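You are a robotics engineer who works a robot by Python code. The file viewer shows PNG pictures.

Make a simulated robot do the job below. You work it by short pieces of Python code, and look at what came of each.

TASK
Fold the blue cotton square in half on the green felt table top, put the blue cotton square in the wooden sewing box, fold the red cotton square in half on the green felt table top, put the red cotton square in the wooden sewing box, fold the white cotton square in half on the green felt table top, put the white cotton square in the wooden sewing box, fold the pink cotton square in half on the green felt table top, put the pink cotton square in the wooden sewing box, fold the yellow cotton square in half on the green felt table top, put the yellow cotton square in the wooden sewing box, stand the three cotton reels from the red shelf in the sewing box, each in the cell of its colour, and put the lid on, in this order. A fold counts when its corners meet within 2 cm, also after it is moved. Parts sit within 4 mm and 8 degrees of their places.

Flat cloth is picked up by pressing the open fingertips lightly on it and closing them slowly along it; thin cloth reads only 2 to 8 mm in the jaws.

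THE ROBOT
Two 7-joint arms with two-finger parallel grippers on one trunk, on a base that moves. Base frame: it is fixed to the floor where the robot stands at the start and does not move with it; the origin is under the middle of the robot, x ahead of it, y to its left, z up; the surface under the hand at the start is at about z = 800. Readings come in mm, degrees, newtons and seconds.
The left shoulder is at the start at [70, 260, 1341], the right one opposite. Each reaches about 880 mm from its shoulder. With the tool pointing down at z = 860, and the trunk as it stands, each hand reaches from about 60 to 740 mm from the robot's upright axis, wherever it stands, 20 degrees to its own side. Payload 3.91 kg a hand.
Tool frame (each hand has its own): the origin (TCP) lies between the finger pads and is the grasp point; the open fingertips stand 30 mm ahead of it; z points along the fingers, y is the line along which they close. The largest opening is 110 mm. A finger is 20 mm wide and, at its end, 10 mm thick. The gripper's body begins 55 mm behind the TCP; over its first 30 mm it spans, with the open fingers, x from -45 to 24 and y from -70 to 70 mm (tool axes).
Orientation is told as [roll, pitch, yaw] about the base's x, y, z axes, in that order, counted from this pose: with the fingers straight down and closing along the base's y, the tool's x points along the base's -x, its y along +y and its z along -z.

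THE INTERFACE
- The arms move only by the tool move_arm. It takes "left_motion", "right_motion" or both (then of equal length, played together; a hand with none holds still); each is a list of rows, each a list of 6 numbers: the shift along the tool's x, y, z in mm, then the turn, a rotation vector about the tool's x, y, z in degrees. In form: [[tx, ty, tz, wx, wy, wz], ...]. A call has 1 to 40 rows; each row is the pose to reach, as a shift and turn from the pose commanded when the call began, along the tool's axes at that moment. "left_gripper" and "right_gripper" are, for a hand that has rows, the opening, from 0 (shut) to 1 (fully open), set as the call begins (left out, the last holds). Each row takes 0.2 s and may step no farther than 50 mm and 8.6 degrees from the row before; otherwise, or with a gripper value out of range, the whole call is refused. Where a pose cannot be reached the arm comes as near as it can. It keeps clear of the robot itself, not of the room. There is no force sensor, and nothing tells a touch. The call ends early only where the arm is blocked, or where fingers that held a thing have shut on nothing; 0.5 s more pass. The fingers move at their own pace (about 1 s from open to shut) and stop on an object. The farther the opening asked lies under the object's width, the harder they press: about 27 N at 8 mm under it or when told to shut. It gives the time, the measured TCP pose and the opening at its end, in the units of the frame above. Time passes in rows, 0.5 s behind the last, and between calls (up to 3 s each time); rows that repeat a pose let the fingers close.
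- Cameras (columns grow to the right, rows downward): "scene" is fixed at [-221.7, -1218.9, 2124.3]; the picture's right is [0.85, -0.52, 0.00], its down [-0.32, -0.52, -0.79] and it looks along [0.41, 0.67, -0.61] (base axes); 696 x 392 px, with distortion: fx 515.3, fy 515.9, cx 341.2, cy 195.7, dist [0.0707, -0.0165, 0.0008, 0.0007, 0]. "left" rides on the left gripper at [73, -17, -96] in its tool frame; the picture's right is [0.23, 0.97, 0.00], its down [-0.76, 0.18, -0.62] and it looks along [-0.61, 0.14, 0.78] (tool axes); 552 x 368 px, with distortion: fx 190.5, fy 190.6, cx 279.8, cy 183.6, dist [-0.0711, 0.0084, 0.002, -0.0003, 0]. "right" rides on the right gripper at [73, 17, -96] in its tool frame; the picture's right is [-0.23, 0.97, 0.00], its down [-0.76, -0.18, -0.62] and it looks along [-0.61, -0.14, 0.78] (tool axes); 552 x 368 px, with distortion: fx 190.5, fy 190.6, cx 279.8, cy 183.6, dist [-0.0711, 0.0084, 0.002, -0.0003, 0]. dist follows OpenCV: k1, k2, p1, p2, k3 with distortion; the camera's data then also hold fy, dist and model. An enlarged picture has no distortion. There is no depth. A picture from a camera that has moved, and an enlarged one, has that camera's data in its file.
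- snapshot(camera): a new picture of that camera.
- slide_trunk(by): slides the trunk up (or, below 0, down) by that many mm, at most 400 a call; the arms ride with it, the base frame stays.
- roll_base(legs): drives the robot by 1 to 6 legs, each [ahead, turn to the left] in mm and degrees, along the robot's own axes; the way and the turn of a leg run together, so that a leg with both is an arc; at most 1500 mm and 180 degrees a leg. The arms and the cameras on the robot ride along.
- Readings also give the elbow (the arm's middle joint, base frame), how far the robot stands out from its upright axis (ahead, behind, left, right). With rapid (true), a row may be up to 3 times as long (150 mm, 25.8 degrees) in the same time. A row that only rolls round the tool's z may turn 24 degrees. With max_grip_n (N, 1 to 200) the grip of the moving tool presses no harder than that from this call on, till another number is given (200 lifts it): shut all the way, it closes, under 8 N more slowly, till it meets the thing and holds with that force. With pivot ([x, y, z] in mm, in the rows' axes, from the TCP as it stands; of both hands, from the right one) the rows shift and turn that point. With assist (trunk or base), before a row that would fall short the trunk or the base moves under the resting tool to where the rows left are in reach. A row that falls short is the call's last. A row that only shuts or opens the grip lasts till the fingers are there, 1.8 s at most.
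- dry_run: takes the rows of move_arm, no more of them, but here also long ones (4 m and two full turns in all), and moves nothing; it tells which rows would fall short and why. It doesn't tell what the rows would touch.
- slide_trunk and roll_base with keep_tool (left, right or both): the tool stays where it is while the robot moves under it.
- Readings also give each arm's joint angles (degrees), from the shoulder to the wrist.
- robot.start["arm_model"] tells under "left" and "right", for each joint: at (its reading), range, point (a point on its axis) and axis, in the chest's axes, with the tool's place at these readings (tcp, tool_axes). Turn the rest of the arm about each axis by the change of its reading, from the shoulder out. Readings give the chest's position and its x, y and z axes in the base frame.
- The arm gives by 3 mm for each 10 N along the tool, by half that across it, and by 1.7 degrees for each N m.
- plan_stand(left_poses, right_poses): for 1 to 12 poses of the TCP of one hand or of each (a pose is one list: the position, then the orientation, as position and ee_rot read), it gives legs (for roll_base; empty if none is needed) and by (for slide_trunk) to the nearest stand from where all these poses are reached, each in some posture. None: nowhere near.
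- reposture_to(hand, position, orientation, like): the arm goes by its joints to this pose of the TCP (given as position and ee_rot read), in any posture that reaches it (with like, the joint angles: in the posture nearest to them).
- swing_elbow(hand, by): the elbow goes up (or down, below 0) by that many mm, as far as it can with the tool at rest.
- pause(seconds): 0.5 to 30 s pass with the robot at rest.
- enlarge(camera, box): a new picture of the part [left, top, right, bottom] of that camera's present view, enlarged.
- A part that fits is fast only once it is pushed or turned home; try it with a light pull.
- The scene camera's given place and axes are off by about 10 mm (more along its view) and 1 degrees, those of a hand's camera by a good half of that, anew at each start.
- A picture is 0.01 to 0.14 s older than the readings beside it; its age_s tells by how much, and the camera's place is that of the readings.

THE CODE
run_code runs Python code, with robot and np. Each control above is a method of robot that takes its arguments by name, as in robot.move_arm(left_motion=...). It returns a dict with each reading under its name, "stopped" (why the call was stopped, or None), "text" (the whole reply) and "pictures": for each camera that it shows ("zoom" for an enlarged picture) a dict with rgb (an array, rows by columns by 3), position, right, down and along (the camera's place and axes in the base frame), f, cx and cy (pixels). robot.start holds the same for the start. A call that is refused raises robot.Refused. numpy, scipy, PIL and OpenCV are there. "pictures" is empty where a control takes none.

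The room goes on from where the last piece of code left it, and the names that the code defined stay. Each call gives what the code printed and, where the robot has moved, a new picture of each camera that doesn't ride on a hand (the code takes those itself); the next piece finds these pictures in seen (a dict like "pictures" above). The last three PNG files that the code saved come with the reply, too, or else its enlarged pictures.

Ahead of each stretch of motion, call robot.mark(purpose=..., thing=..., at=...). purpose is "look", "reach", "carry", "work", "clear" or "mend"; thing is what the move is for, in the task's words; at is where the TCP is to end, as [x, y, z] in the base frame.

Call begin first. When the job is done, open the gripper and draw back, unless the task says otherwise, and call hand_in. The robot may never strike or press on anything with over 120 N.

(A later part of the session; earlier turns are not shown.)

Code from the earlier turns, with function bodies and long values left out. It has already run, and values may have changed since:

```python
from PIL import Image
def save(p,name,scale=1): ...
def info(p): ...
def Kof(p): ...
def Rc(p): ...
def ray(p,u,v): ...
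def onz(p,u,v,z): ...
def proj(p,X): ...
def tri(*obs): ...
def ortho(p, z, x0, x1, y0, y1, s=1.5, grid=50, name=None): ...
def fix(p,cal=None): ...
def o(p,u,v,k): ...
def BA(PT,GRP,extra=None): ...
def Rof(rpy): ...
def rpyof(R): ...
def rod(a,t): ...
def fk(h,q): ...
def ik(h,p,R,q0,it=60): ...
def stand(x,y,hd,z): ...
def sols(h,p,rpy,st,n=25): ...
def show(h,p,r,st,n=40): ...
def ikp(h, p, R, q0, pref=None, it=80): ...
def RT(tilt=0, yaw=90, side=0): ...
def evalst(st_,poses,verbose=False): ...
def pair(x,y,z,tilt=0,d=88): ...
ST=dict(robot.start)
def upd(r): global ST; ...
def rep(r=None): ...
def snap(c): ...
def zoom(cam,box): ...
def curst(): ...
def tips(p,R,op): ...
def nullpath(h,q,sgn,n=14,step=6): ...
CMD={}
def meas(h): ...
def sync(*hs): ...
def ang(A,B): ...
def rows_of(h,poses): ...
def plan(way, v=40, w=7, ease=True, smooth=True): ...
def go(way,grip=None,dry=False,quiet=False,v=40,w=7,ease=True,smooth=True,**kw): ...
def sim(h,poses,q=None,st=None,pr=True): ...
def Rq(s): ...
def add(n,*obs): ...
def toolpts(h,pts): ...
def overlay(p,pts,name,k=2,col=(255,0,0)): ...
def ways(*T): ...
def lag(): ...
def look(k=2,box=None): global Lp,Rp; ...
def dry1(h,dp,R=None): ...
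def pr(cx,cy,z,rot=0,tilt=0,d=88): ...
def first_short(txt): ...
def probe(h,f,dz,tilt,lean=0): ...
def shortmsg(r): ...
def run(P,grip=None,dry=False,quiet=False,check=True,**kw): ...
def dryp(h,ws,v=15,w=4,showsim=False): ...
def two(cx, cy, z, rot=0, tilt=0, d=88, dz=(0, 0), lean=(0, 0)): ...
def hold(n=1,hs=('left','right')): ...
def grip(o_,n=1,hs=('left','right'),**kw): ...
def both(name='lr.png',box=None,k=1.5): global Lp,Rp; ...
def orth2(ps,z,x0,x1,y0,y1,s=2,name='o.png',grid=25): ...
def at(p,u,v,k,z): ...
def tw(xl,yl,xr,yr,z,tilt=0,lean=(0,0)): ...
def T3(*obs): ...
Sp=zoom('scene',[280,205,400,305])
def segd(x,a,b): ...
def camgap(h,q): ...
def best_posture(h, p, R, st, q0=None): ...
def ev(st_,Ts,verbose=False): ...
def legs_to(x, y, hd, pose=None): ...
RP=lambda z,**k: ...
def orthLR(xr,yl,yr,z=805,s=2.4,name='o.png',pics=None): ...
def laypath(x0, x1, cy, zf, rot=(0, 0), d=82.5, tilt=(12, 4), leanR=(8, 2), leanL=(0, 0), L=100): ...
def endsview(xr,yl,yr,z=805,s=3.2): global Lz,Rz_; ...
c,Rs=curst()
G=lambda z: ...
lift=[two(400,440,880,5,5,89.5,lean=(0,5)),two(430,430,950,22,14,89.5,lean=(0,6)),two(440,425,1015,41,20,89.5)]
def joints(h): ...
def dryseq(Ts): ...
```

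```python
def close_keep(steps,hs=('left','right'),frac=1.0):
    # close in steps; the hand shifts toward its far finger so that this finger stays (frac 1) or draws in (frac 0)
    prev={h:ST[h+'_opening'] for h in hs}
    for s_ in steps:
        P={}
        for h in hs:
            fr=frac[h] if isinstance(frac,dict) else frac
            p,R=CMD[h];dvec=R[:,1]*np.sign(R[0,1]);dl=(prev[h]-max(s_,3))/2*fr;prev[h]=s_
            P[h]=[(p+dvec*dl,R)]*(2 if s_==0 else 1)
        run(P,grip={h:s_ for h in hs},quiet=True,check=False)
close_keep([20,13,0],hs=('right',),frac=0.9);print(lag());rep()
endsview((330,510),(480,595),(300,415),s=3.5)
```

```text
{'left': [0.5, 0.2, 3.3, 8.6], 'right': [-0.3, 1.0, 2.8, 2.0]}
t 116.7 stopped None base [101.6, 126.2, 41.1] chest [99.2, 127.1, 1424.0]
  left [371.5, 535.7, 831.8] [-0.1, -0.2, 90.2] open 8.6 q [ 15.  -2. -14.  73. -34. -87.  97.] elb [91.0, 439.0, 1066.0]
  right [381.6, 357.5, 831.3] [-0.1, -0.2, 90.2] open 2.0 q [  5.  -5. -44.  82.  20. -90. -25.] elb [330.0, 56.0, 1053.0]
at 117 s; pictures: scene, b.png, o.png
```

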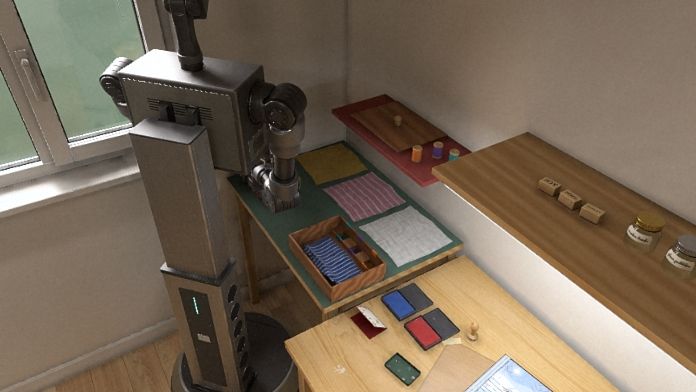

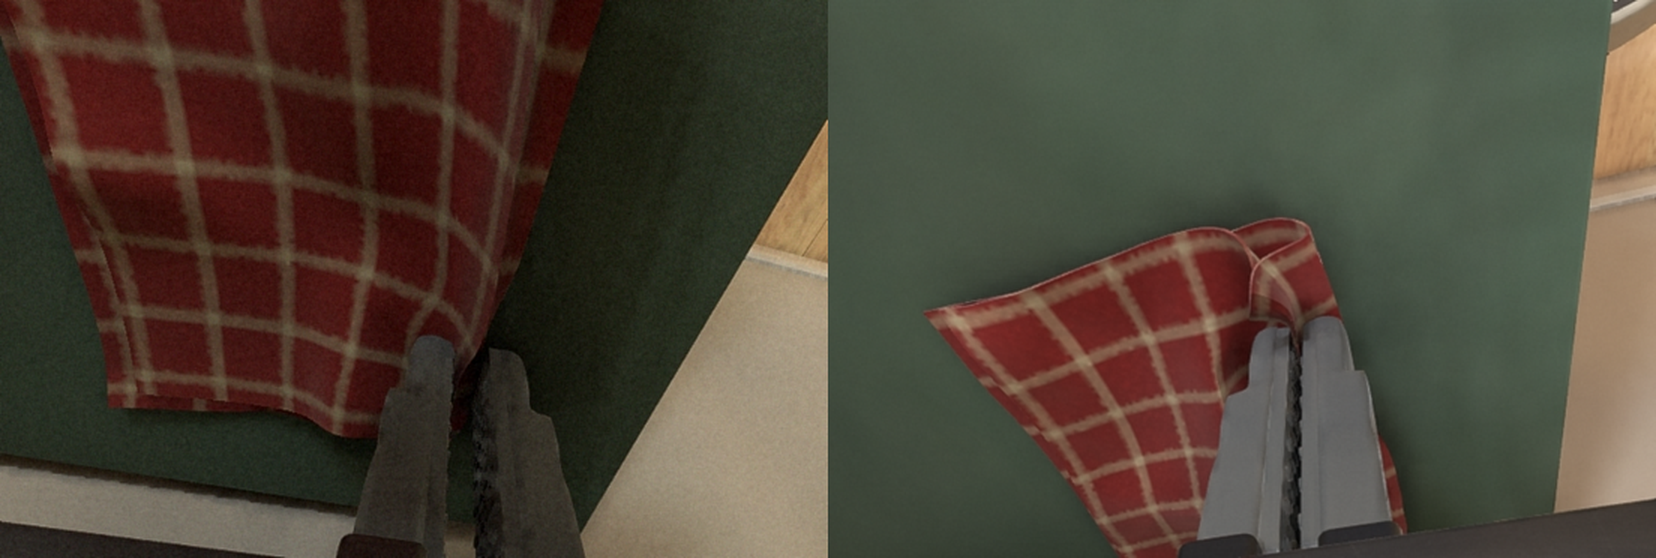

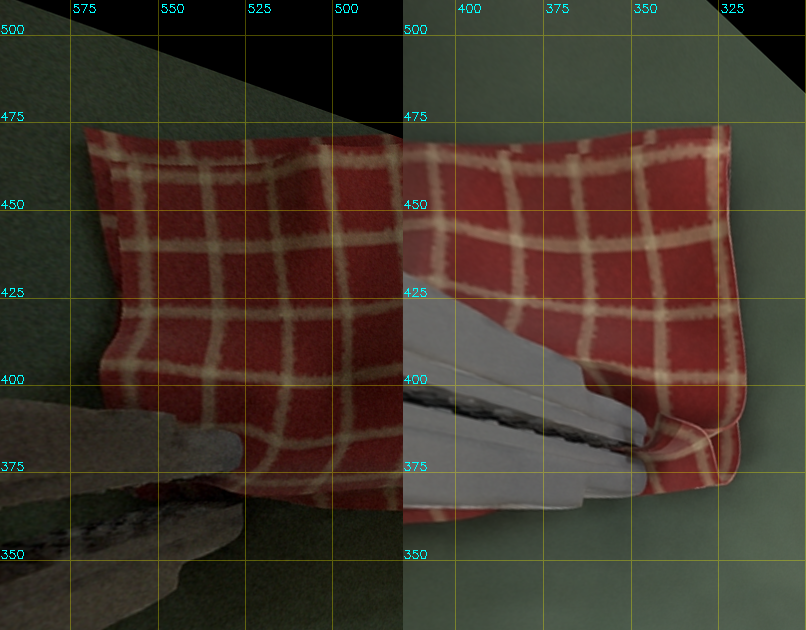

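```python
robot.mark(purpose='carry',thing='red cotton square',at=[380,-1,862])
go(ways(two(402,441,878,6,5,89,lean=(0,5)),two(432,430,950,22,14,89,lean=(0,6)),two(445,425,1018,41,20,89)),v=28,w=6);print(lag());print(joints('left')[3:6])
both('b.png');s=zoom('scene',[235,130,345,215]);save(s,'a.png',1.5)
```

```text
t 119.3 stopped None base [101.6, 126.2, 41.1] chest [100.4, 128.4, 1424.2]
  left [379.4, 485.5, 1016.3] [-20.2, 0.0, 131.1] open 2.3 q [   9.   -0.  -28.  116.  -20. -106.  137.] elb [57.0, 415.0, 1054.0]
  right [496.5, 351.6, 1016.6] [-20.1, 0.2, 131.1] open 2.0 q [  15.    8.  -43.  116.    8. -106.  -54.] elb [435.0, 27.0, 1065.0]
{'left': [0.5, 0.1, 0.1, 2.3], 'right': [0.9, 0.5, 0.4, 2.0]}
[[  57.  415. 1054.]
 [ 264.  456. 1156.]
 [ 330.  442. 1195.]]
at 120 s; pictures: scene, b.png, a.png
```

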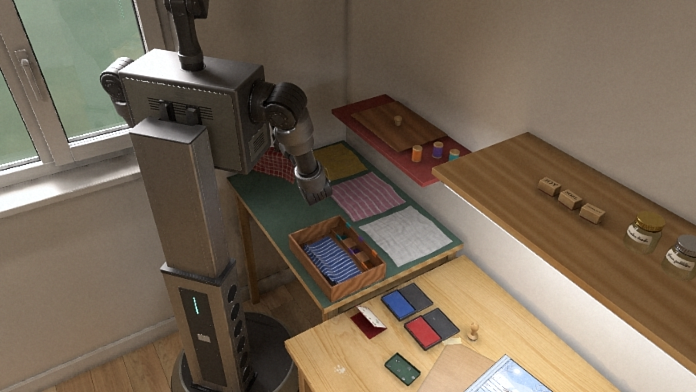

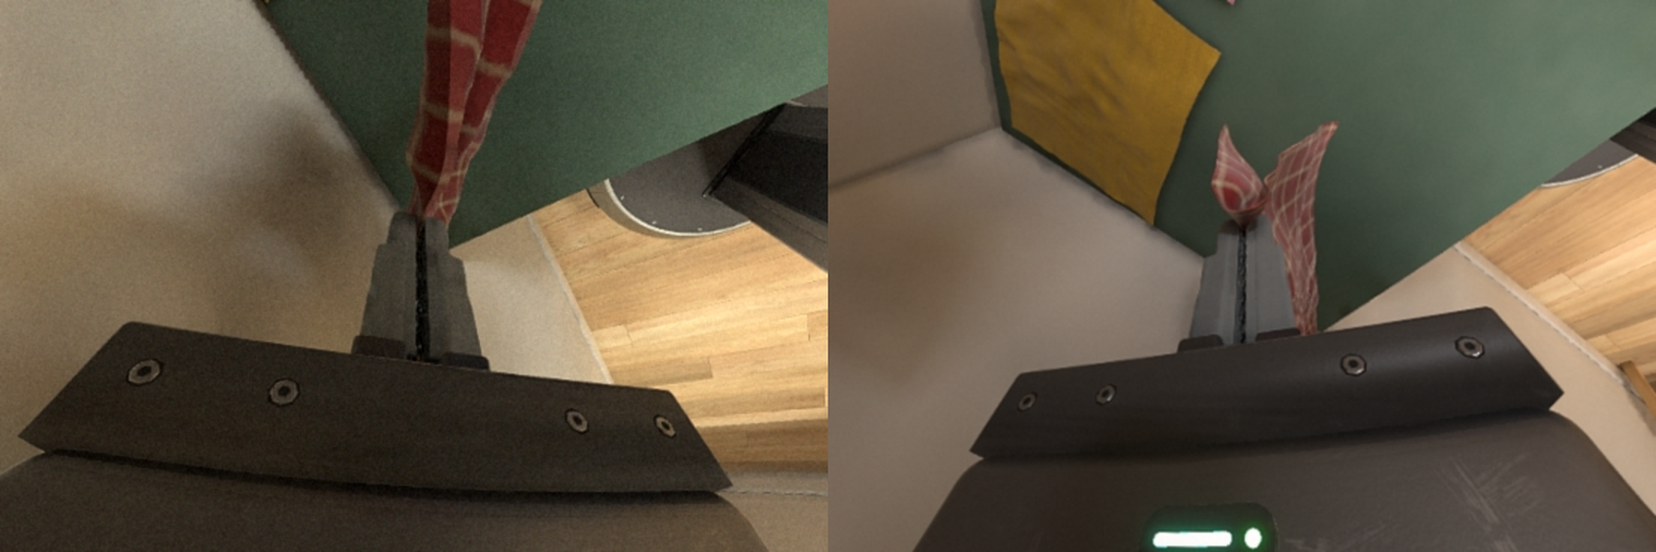

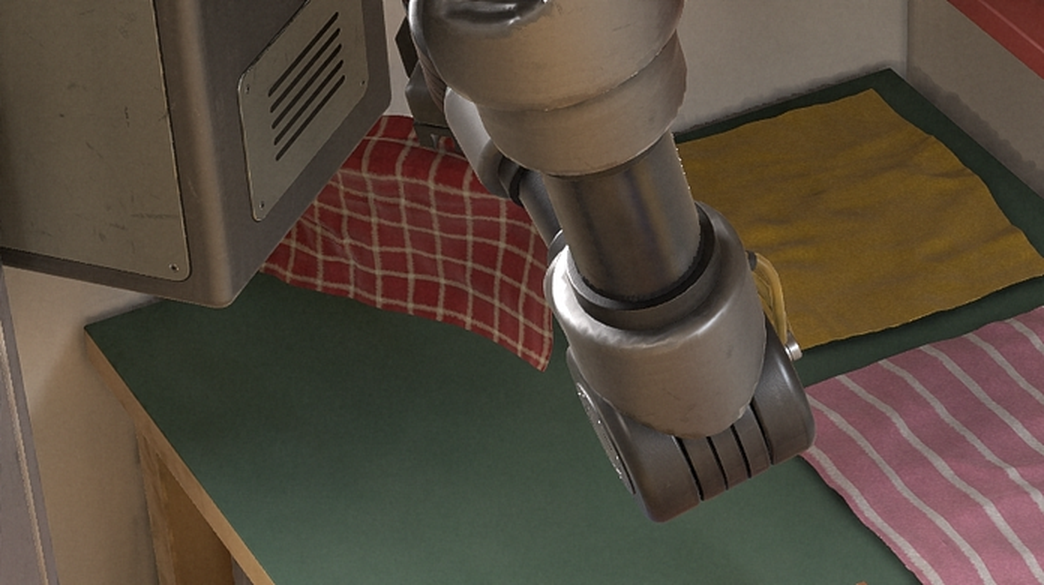

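```python
a=zoom('right',[230,65,365,175]);save(a,'a.png',2);b=zoom('left',[220,0,400,170]);save(b,'b.png',1.5)
print(T3(o(s,543,372,1.5),o(Rp,1336-828,122,1.5)));print(toolpts('right',[(0,0,30)]))
```

```text
(array([493.9, 321.3, 871.7]), [0.5, 0.5])
[[504.3 358.3 988.4]]
at 120 s; pictures: a.png, b.png
```

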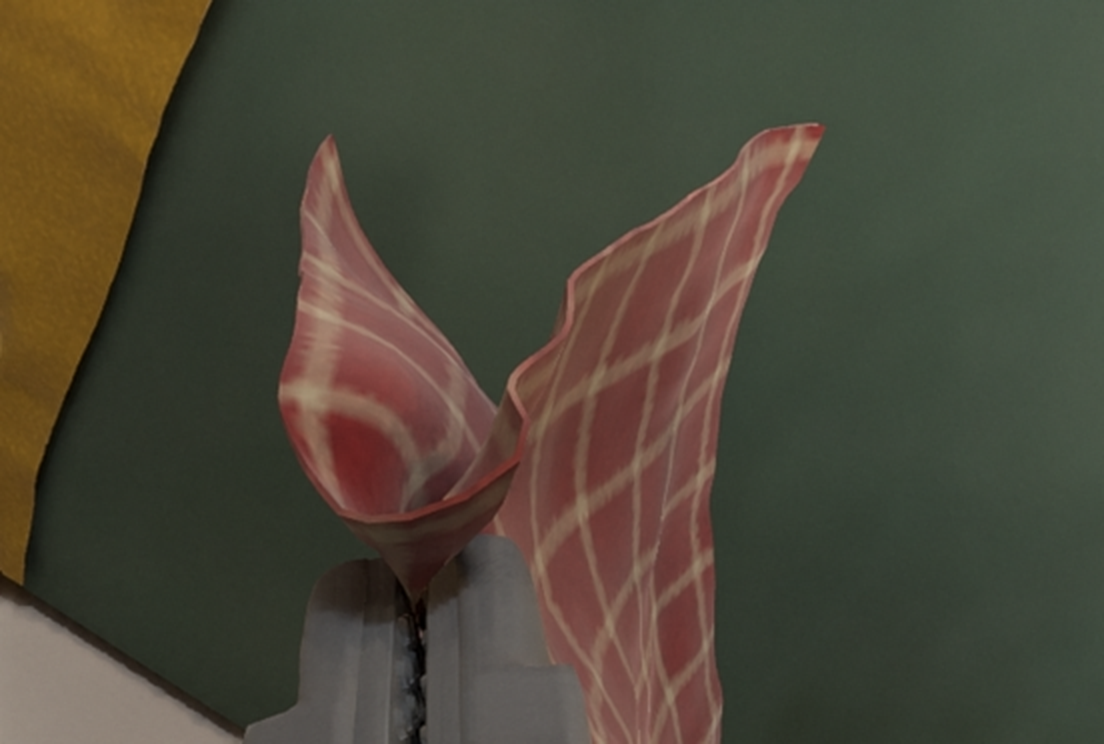

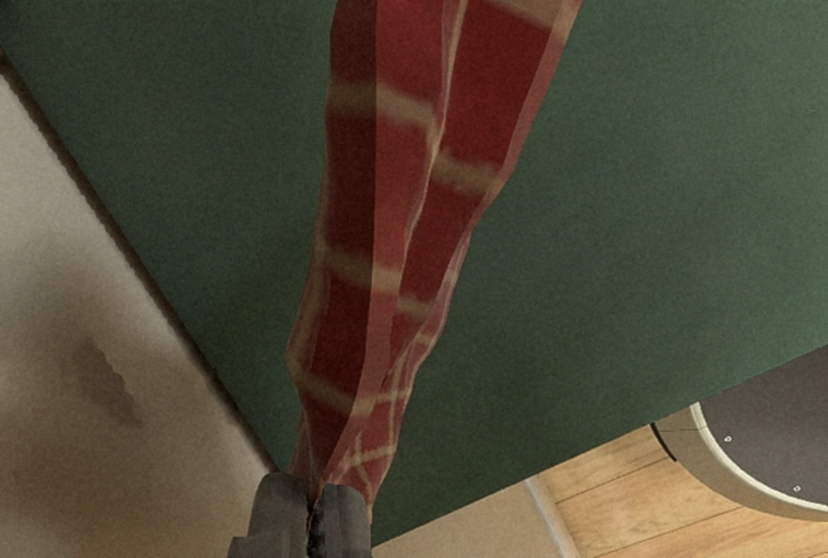

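```python
T=two(452,432,1032,41,22,89.5,lean=(0,-10))
if dryseq([T]):
    go(ways(T),v=12,w=4,quiet=True);print(lag());a=zoom('right',[230,65,365,175]);save(a,'a.png',1.5);both('b.png')
```

```text
DRY right hand would fall short: row 1 (row 1: the arm would meet the robot's body; short by 6.0 mm and 3.0 degrees; the last pose is in reach with the trunk moved by -50.0 mm; with assist the robot looks for a place from which the rows are in reach)
left ymax elb,j5,j6 [420. 460. 445.] elb zmin 1056.0 j5 range -20.0 -20.0 end q [  10.   -0.  -27.  117.  -20. -107.  136.]
right ymax elb,j5,j6 [ 55. 272. 339.] elb zmin 1072.0 j5 range -0.0 7.0 end q [  23.    9.  -52.  112.   -0. -113.  -39.]
at 120 s; pictures: scene
```

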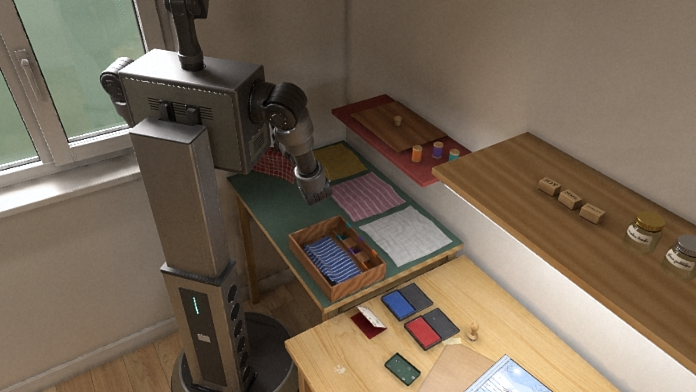

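```python
for T in (two(455,435,1032,61,22,89.5,lean=(0,-8)),two(465,442,1032,61,24,89.5,lean=(5,-6)),two(455,435,1030,55,23,89.5,lean=(0,-5))):
    if dryseq([T]):
        go(ways(T),v=14,w=5,quiet=True);rep();a=zoom('right',[230,65,365,175]);save(a,'a.png',1.5);both('b.png');break
```

```text
DRY every row is in reach
left ymax elb,j5,j6 [493. 453. 436.] elb zmin 1055.0 j5 range -20.0 -0.0 end q [  19.   10.  -51.  117.   -0. -113.  160.]
right ymax elb,j5,j6 [ 55. 269. 335.] elb zmin 1066.0 j5 range 3.0 7.0 end q [  18.    6.  -40.  111.    3. -103.  -72.]
t 122.0 stopped None base [101.6, 126.2, 41.1] chest [100.8, 128.4, 1424.2]
  left [373.0, 468.6, 1029.3] [-21.8, 0.0, 151.0] open 2.3 q [  14.    3.  -39.  116.  -18. -115.  165.] elb [69.0, 446.0, 1062.0]
  right [524.9, 383.8, 1029.2] [-22.4, 7.3, 148.0] open 2.0 q [  18.    6.  -39.  111.    3. -103.  -72.] elb [439.0, 54.0, 1071.0]
at 122 s; pictures: scene, a.png, b.png
```

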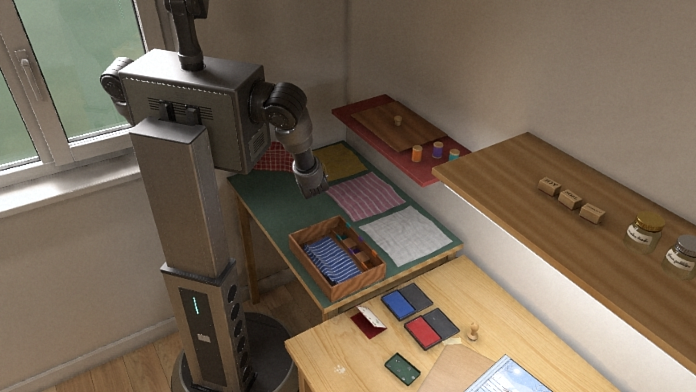

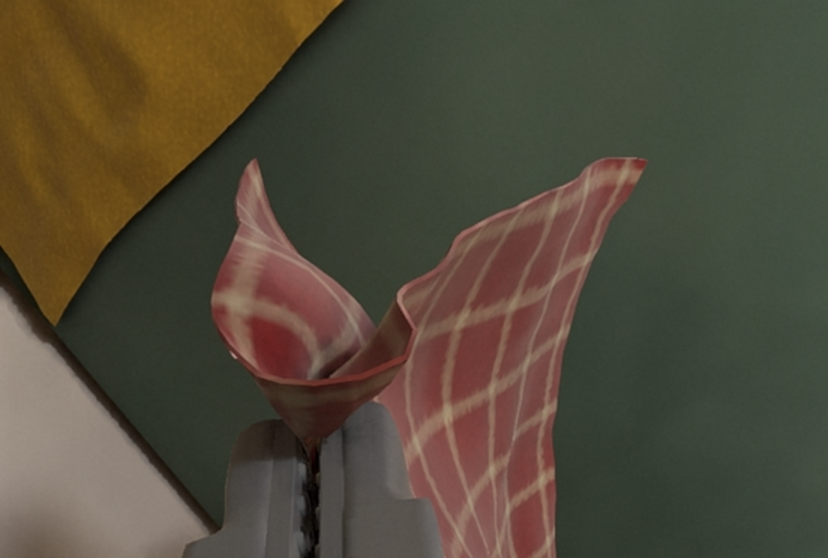

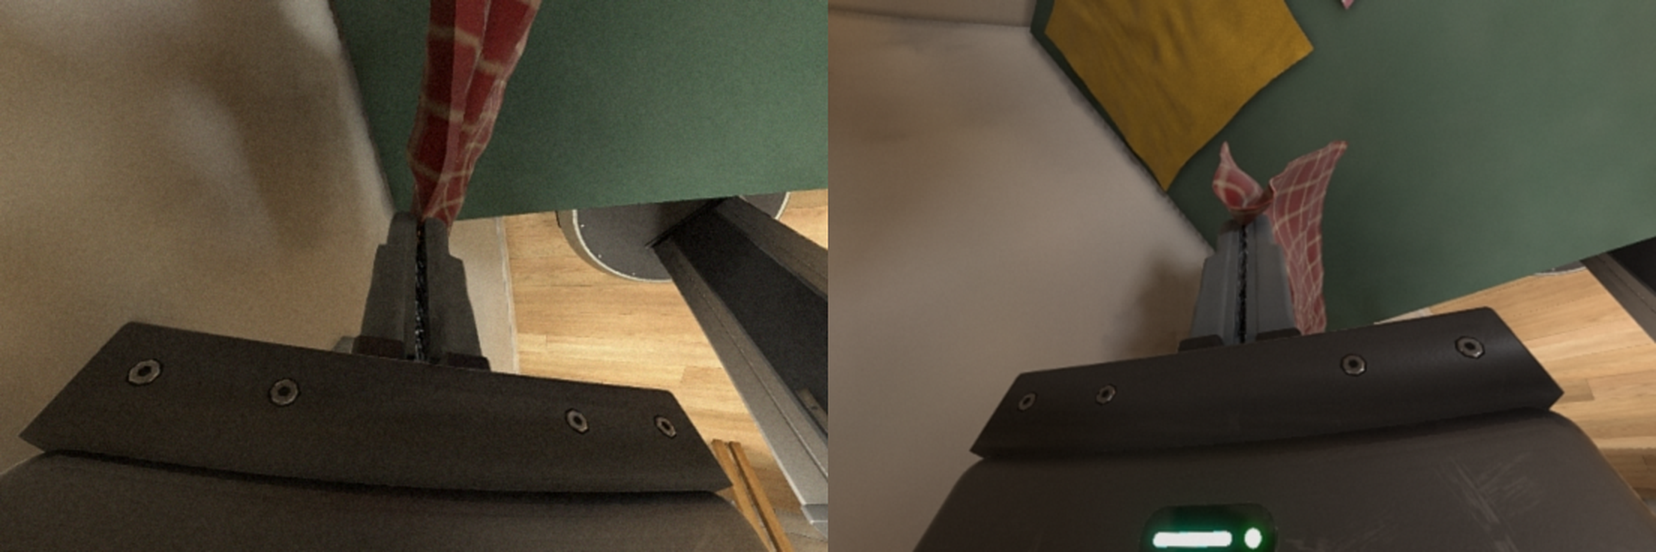

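```python
upd(robot.roll_base(legs=[[-50,-65]]));rep();sync();print(lag())
BY=-89
comb=[two(545,BY,1028,0,24,89),two(595,BY,1015,0,24,89),two(592,BY,995,0,22,89),two(520,BY,974,0,17,89),two(470,BY,944,0,12,89),two(426,BY,909,0,6,89),two(396,BY,878,0,1,89),two(381,BY,861,0,-2,89)]
dryseq(comb)
both('b.png');s=zoom('scene',[280,185,400,305]);save(s,'a.png',1.5)
```

```text
t 126.5 stopped None base [53.3, 125.3, -24.6] chest [54.6, 122.9, 1424.2]
  left [477.5, 18.5, 1029.2] [-21.8, 0.0, 85.8] open 2.3 q [  14.    3.  -39.  116.  -18. -115.  165.] elb [329.0, 285.0, 1062.0]
  right [465.1, -155.3, 1029.3] [-22.1, 7.6, 82.5] open 2.0 q [  18.    6.  -40.  111.    3. -104.  -72.] elb [131.0, -217.0, 1072.0]
{'left': [0.0, 0.0, 0.0, 2.3], 'right': [0.0, 0.0, 0.0, 2.0]}
DRY right hand would fall short: row 2, 3, 4 (row 2: the arm would meet the robot's body; short by 25.0 mm and 0.0 degrees; another posture of the arm reaches the last pose; with assist the robot looks for a place from which the rows are in reach)
left ymax elb,j5,j6 [297.  83.  16.] elb zmin 1049.0 j5 range -0.0 4.0 end q [  2.  -4. -39.  92.   4. -97. 150.]
right ymax elb,j5,j6 [-156. -116. -138.] elb zmin 1066.0 j5 range -82.0 67.0 end q [ 13.  -6.  -0.  76. -82. -97. -31.]
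at 127 s; pictures: scene, b.png, a.png
```

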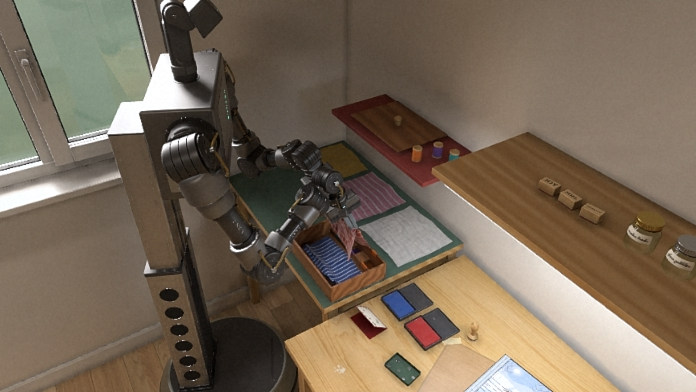

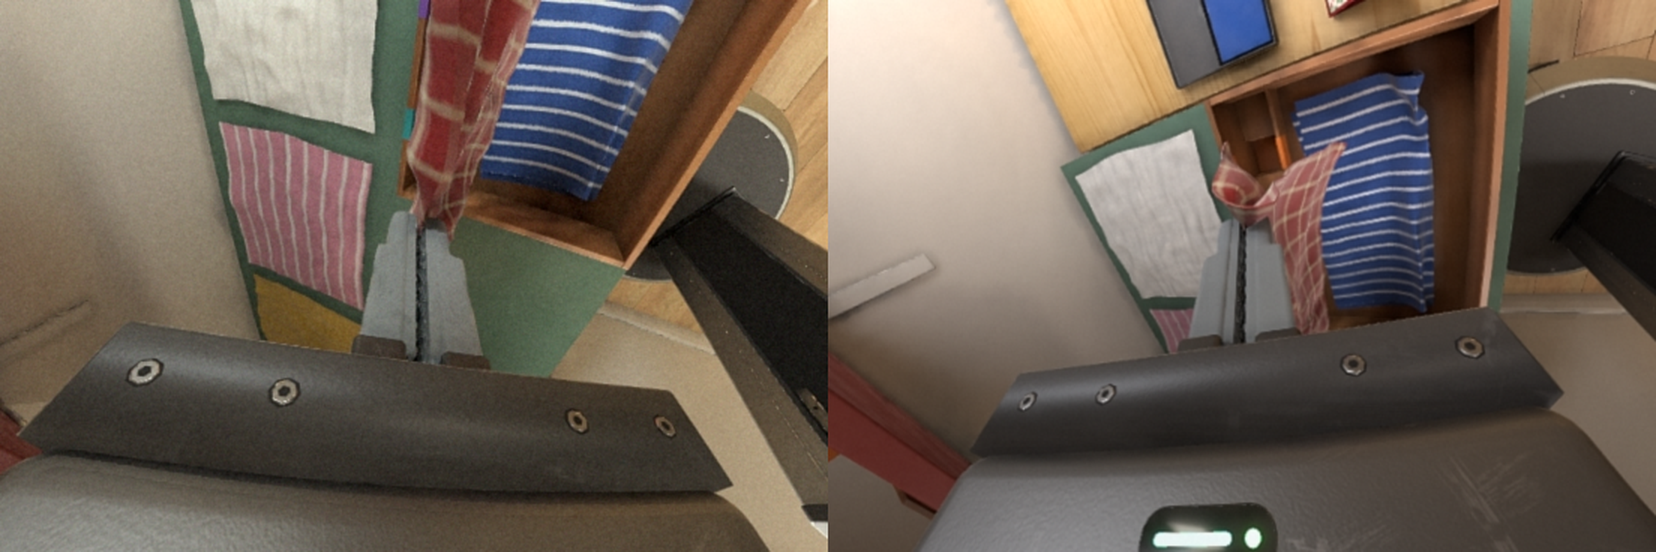

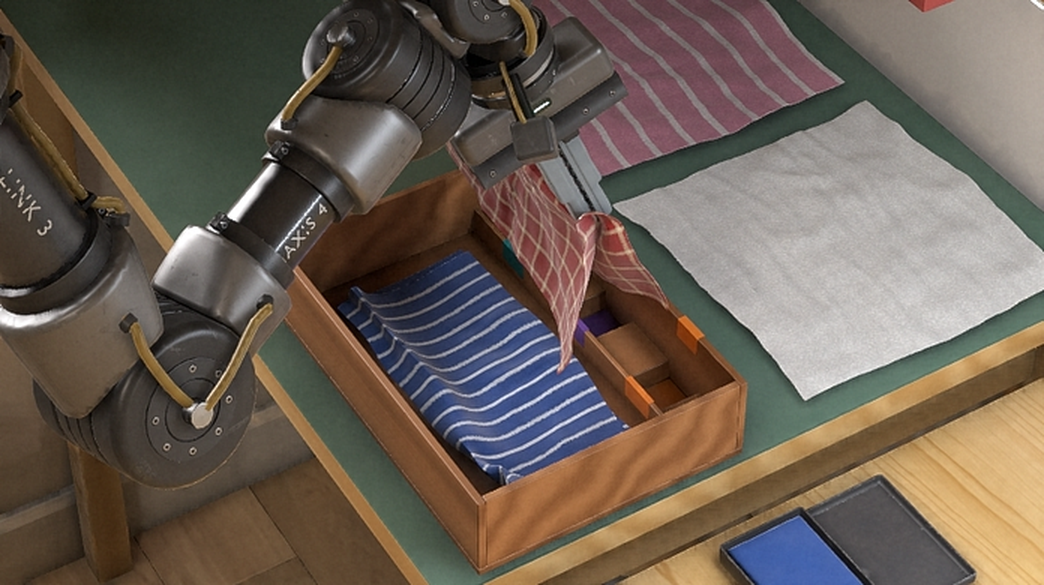

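```python
def combp(xs,ln,tl,by=-89,dyl=0):
    return [two(540,by,1028,0,tl,89,lean=(0,ln)),two(xs,by-dyl,1015,0,tl,89,lean=(0,ln)),two(xs-3,by-dyl,995,0,tl-2,89,lean=(0,ln)),two(520,by,974,0,17,89,lean=(0,ln*.7)),two(470,by,944,0,12,89,lean=(0,ln*.4)),two(426,by,909,0,6,89),two(396,by,878,0,1,89),two(381,by,861,0,-2,89)]
for xs,ln,tl,dy in ((595,-8,24,0),(592,-8,30,0),(592,-4,32,4),(585,-8,26,4)):
    print(xs,ln,tl,dy);dryseq(combp(xs,ln,tl,dyl=dy))
```

```text
595 -8 24 0
DRY every row is in reach
left ymax elb,j5,j6 [297.  83.  15.] elb zmin 1049.0 j5 range -0.0 4.0 end q [  2.  -4. -39.  92.   4. -97. 150.]
right ymax elb,j5,j6 [-146. -148. -130.] elb zmin 1051.0 j5 range -2.0 3.0 end q [  5.  -2. -19.  90.  -2. -98. -94.]
592 -8 30 0
DRY every row is in reach
left ymax elb,j5,j6 [298.  85.  15.] elb zmin 1049.0 j5 range -20.0 2.0 end q [  2.  -4. -38.  92.   2. -97. 151.]
right ymax elb,j5,j6 [-145. -150. -130.] elb zmin 1051.0 j5 range -4.0 3.0 end q [  5.  -2. -18.  90.  -4. -98. -92.]
592 -4 32 4
DRY every row is in reach
left ymax elb,j5,j6 [302.  86.  16.] elb zmin 1049.0 j5 range -17.0 11.0 end q [  3.  -3. -41.  92.  11. -97. 145.]
right ymax elb,j5,j6 [-147. -151. -135.] elb zmin 1051.0 j5 range -2.0 3.0 end q [  5.  -2. -19.  90.  -2. -98. -94.]
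585 -8 26 4
DRY every row is in reach
left ymax elb,j5,j6 [288.  84.  15.] elb zmin 1049.0 j5 range -13.0 -10.0 end q [  2.  -5. -34.  92. -10. -97. 159.]
right ymax elb,j5,j6 [-146. -149. -130.] elb zmin 1051.0 j5 range -3.0 3.0 end q [  5.  -2. -18.  90.  -3. -98. -93.]
at 127 s; pictures: scene
```

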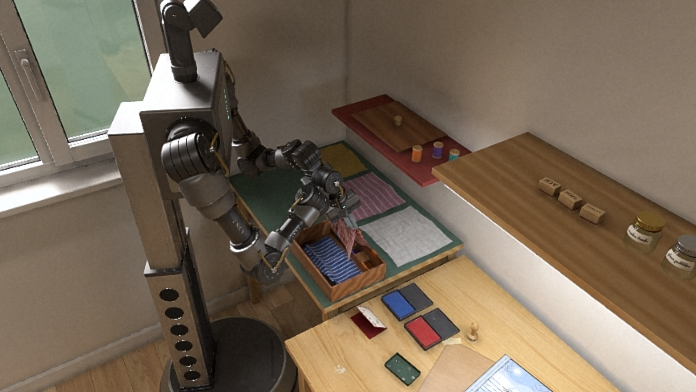

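```python
C=combp(600,-7,27);C[1]=two(598,BY,1024,0,27,89,lean=(0,-7))
assert dryseq(C)
go(ways(*C[:4]),v=20,w=4,quiet=True);print(lag())
both('b.png');s=zoom('scene',[280,185,400,305]);save(s,'a.png',1.5)
```

```text
DRY every row is in reach
left ymax elb,j5,j6 [287.  85.  15.] elb zmin 1049.0 j5 range -16.0 -9.0 end q [  2.  -5. -34.  92. -10. -97. 158.]
right ymax elb,j5,j6 [-146. -150. -131.] elb zmin 1051.0 j5 range -2.0 3.0 end q [  5.  -2. -18.  90.  -2. -98. -93.]
{'left': [-1.1, -0.6, 0.7, 2.3], 'right': [-1.1, -0.5, 0.6, 2.0]}
at 130 s; pictures: scene, b.png, a.png
```

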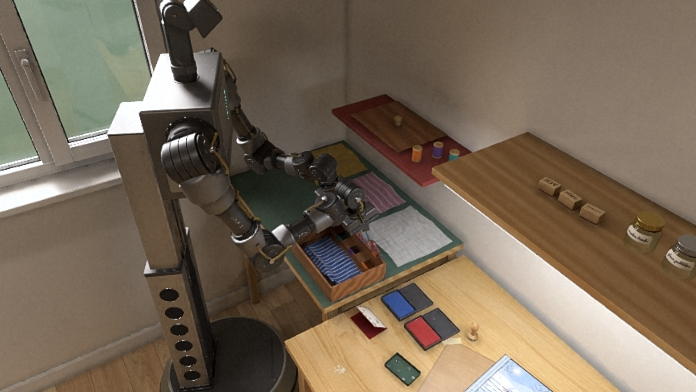

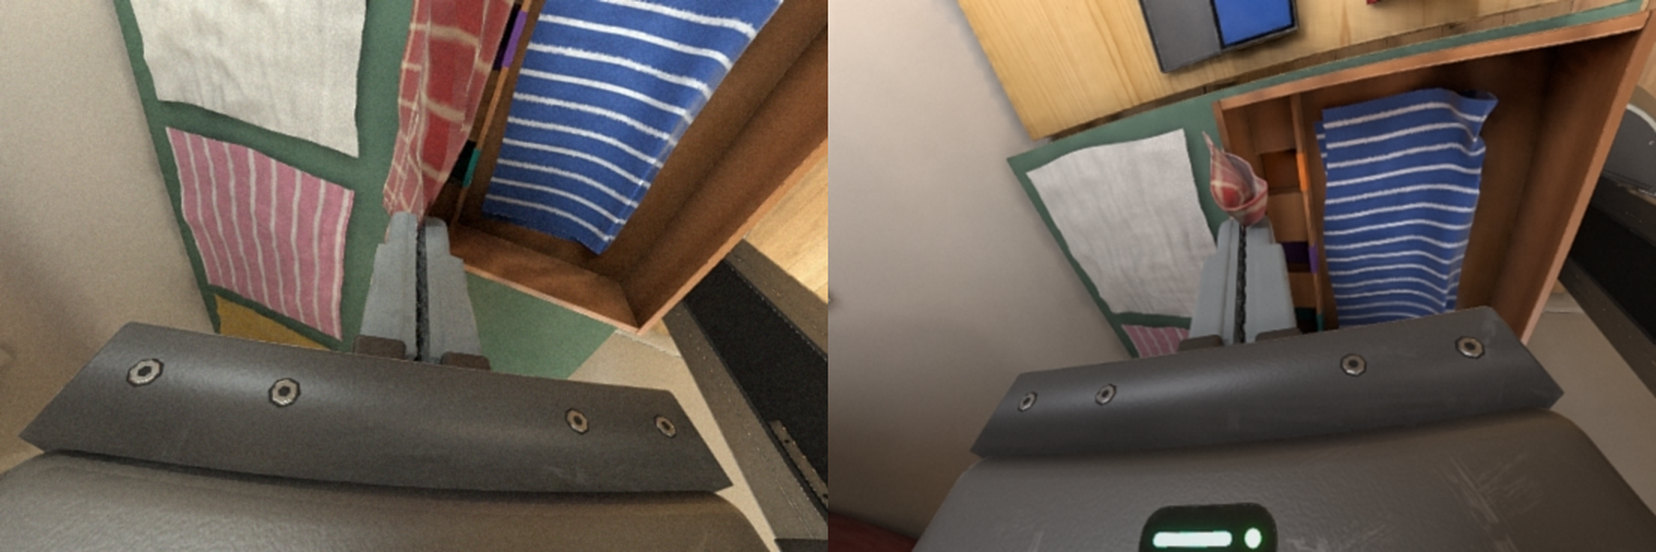

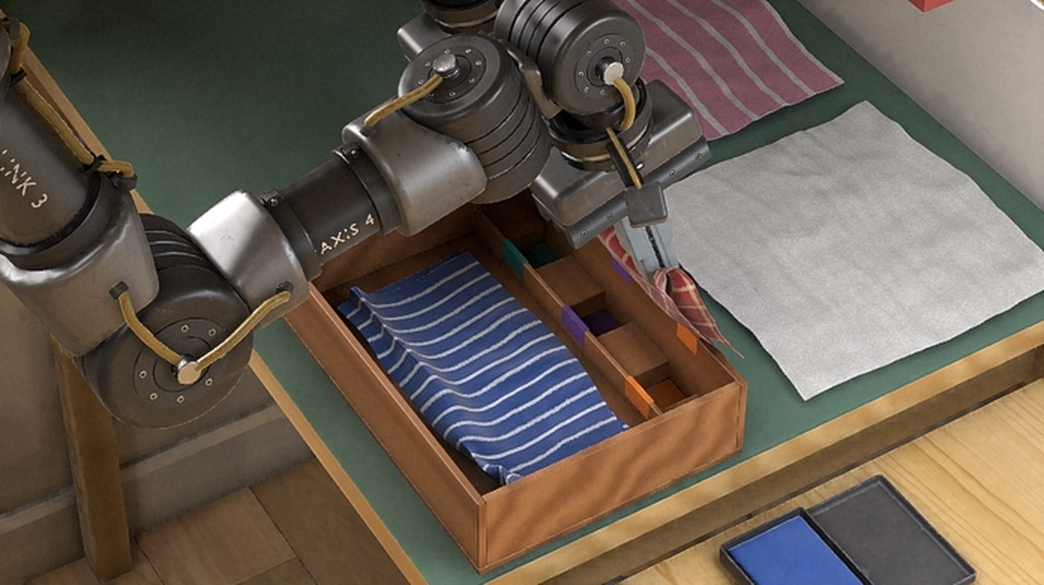

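```python
go(ways(*C[4:]),v=16,w=4);print(lag())
def boxview(z=820):
    global Lz,Rz_,Sp
    Lz=zoom('left',[100,20,400,230]);Rz_=zoom('right',[100,20,400,230])
    Image.fromarray(np.hstack([Lz['rgb'],Rz_['rgb']])).resize((1656,558),Image.LANCZOS).save('b.png')
    orthLR((330,530),(-70,65),(-245,-110),z,3.2,pics=[(Lz,Rz_)]);Sp=zoom('scene',[280,205,400,305]);save(Sp,'a.png',1.5)
boxview()
```

```text
t 133.2 stopped None base [53.2, 125.3, -24.6] chest [54.4, 122.7, 1424.2]
  left [381.7, -0.1, 861.3] [2.1, -0.1, 90.0] open 2.3 q [  2.  -4. -39.  92.   5. -97. 149.] elb [244.0, 275.0, 1049.0]
  right [382.2, -178.0, 861.3] [2.2, -0.1, 89.9] open 2.0 q [  6.  -2. -17.  90.  -6. -98. -91.] elb [80.0, -148.0, 1051.0]
{'left': [-0.3, -0.1, 0.3, 2.3], 'right': [0.2, 0.0, 0.3, 2.0]}
at 133 s; pictures: scene, b.png, o.png, a.png
```

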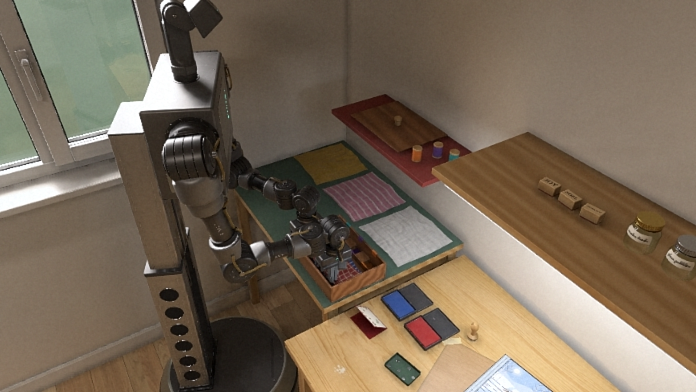

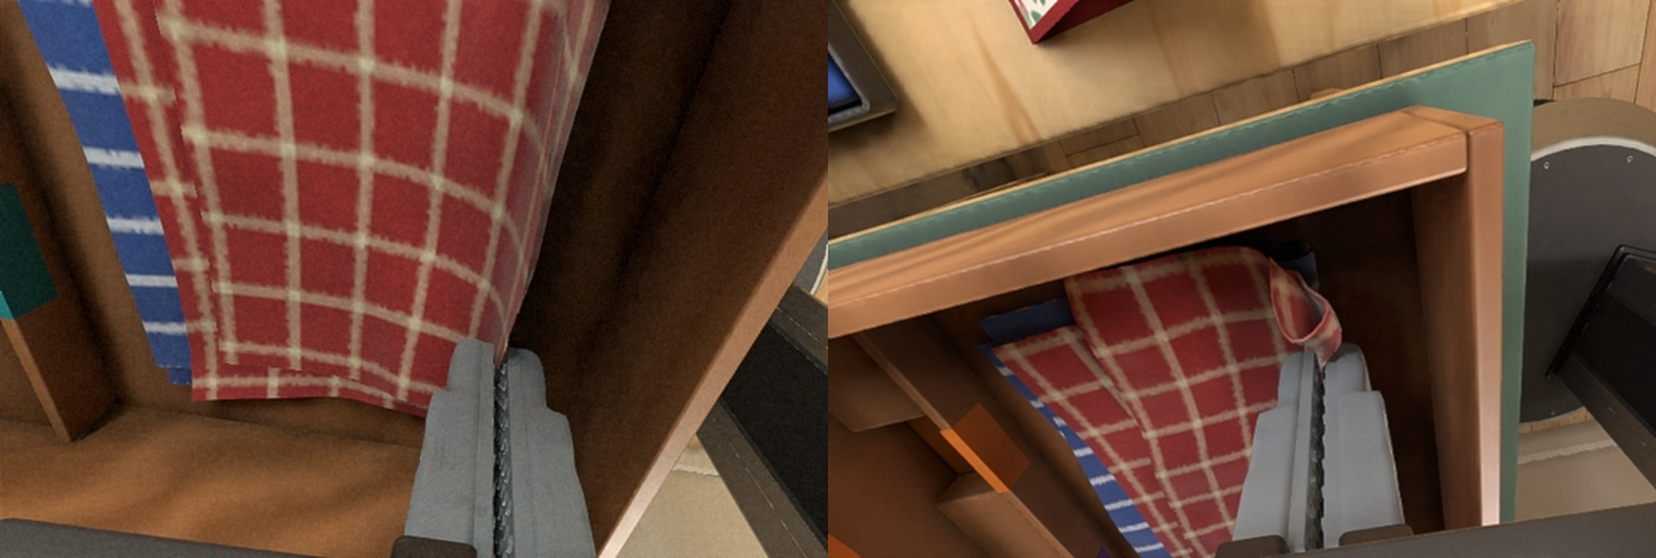

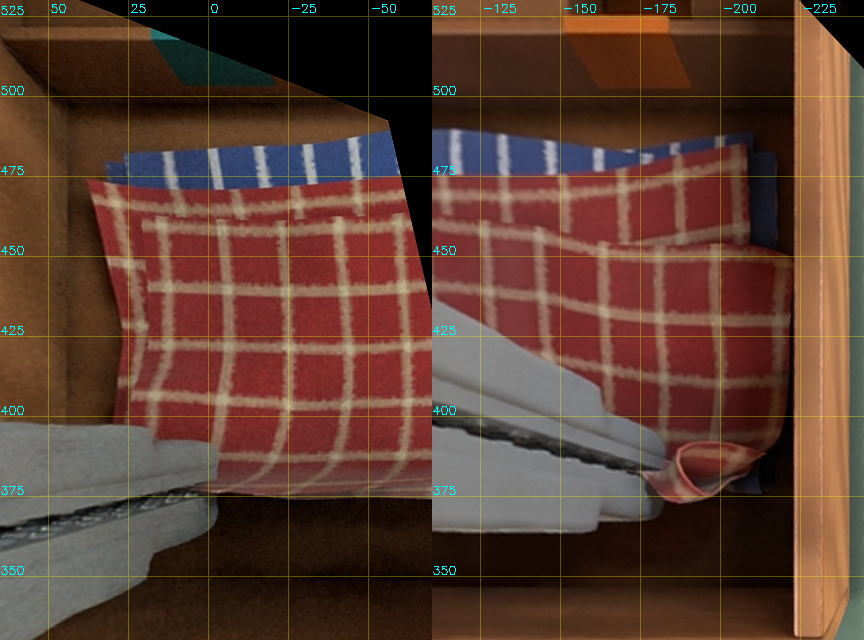

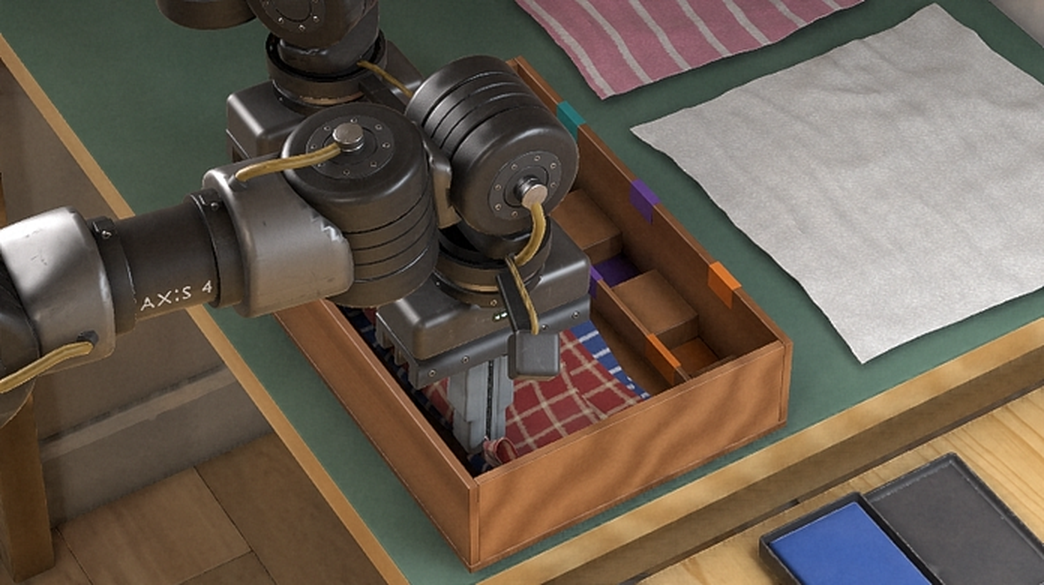

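```python
robot.mark(purpose='mend',thing='red cotton square',at=[405,-168,856])
def nudge(d,v=6,**k):
    return go({h:[(CMD[h][0]+np.array(d[h],float),CMD[h][1])] for h in d},v=v,quiet=True,**k)
nudge({'left':[8,9,-4],'right':[18,9,-5]});print(lag());boxview()
```

```text
{'left': [-0.6, -0.3, 0.2, 2.3], 'right': [-0.3, -0.1, 0.1, 2.0]}
at 135 s; pictures: scene, b.png, o.png, a.png
```

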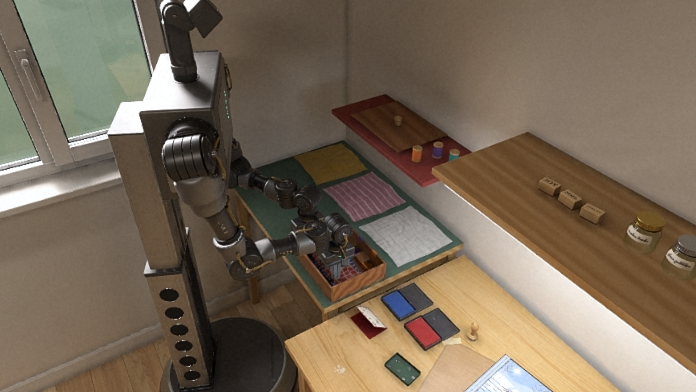

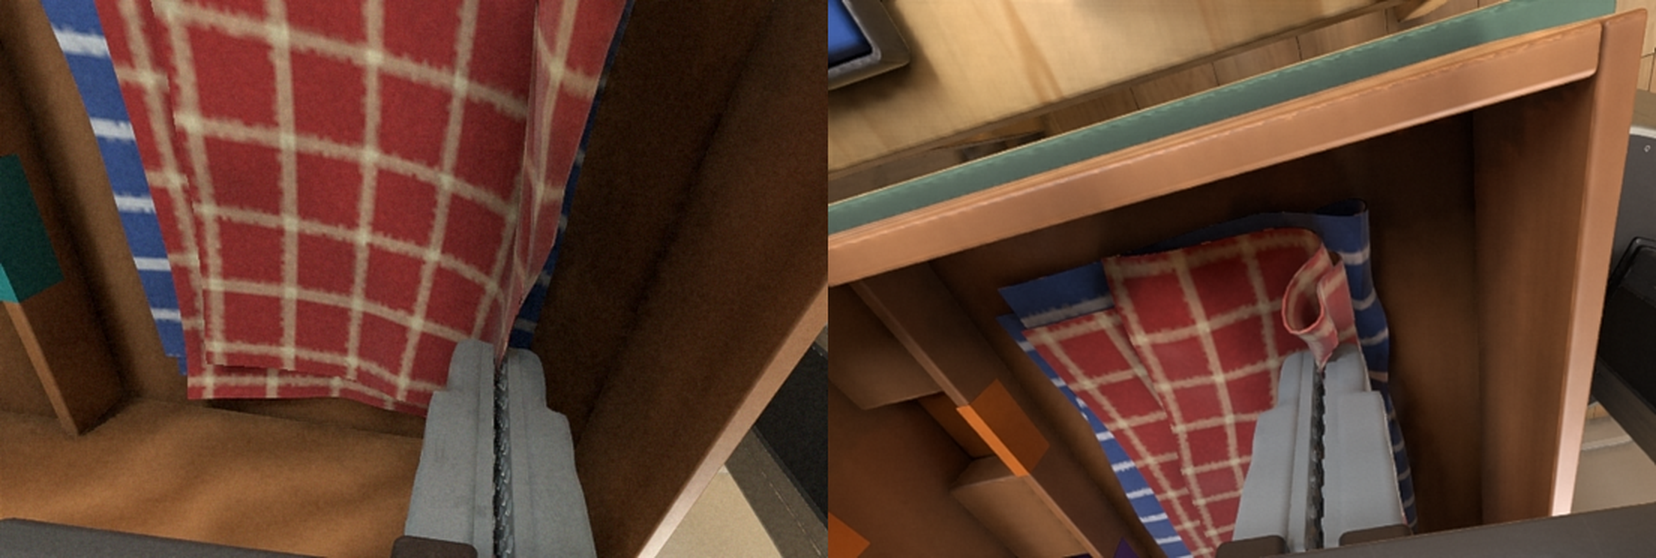

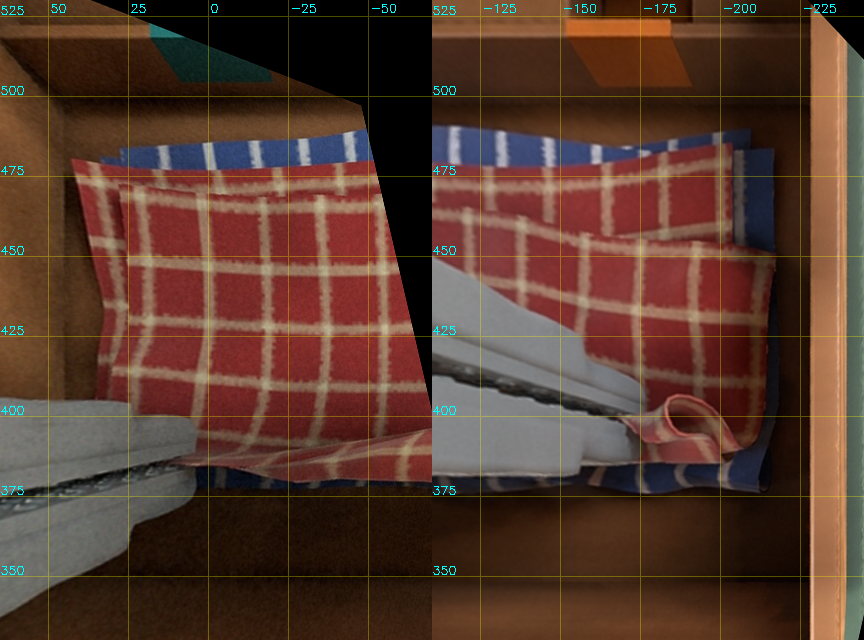

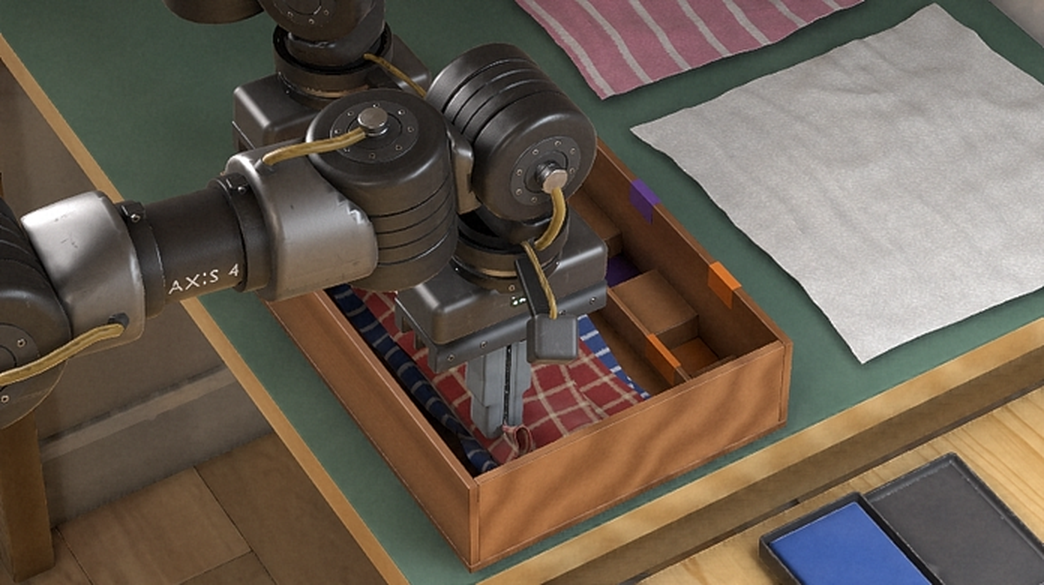

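```python
Ld,Rd=CMD['left'],CMD['right']
run({'left':[(Ld[0]+[-2,0,0],Ld[1]),(Ld[0]+[-2,0,12],Ld[1]),(Ld[0]+[2,0,30],Ld[1]),(Ld[0]+[12,0,42],Ld[1])],
     'right':[(Rd[0]+[-5,0,0],Rd[1]),(Rd[0]+[-5,0,12],Rd[1]),(Rd[0]+[0,0,30],Rd[1]),(Rd[0]+[15,-3,44],Rd[1])]},grip={'left':28,'right':30});boxview()
```

```text
t 135.9 stopped None base [53.3, 125.3, -24.6] chest [54.0, 122.5, 1424.3]
  left [401.3, 9.0, 899.3] [2.1, -0.1, 90.0] open 28.1 q [   3.   -4.  -35.   98.    1. -104.  148.] elb [248.0, 273.0, 1050.0]
  right [415.3, -171.8, 900.4] [2.2, -0.1, 90.0] open 30.0 q [  10.   -5.  -18.   90.   -6. -104.  -90.] elb [114.0, -146.0, 1059.0]
at 136 s; pictures: scene, b.png, o.png, a.png
```

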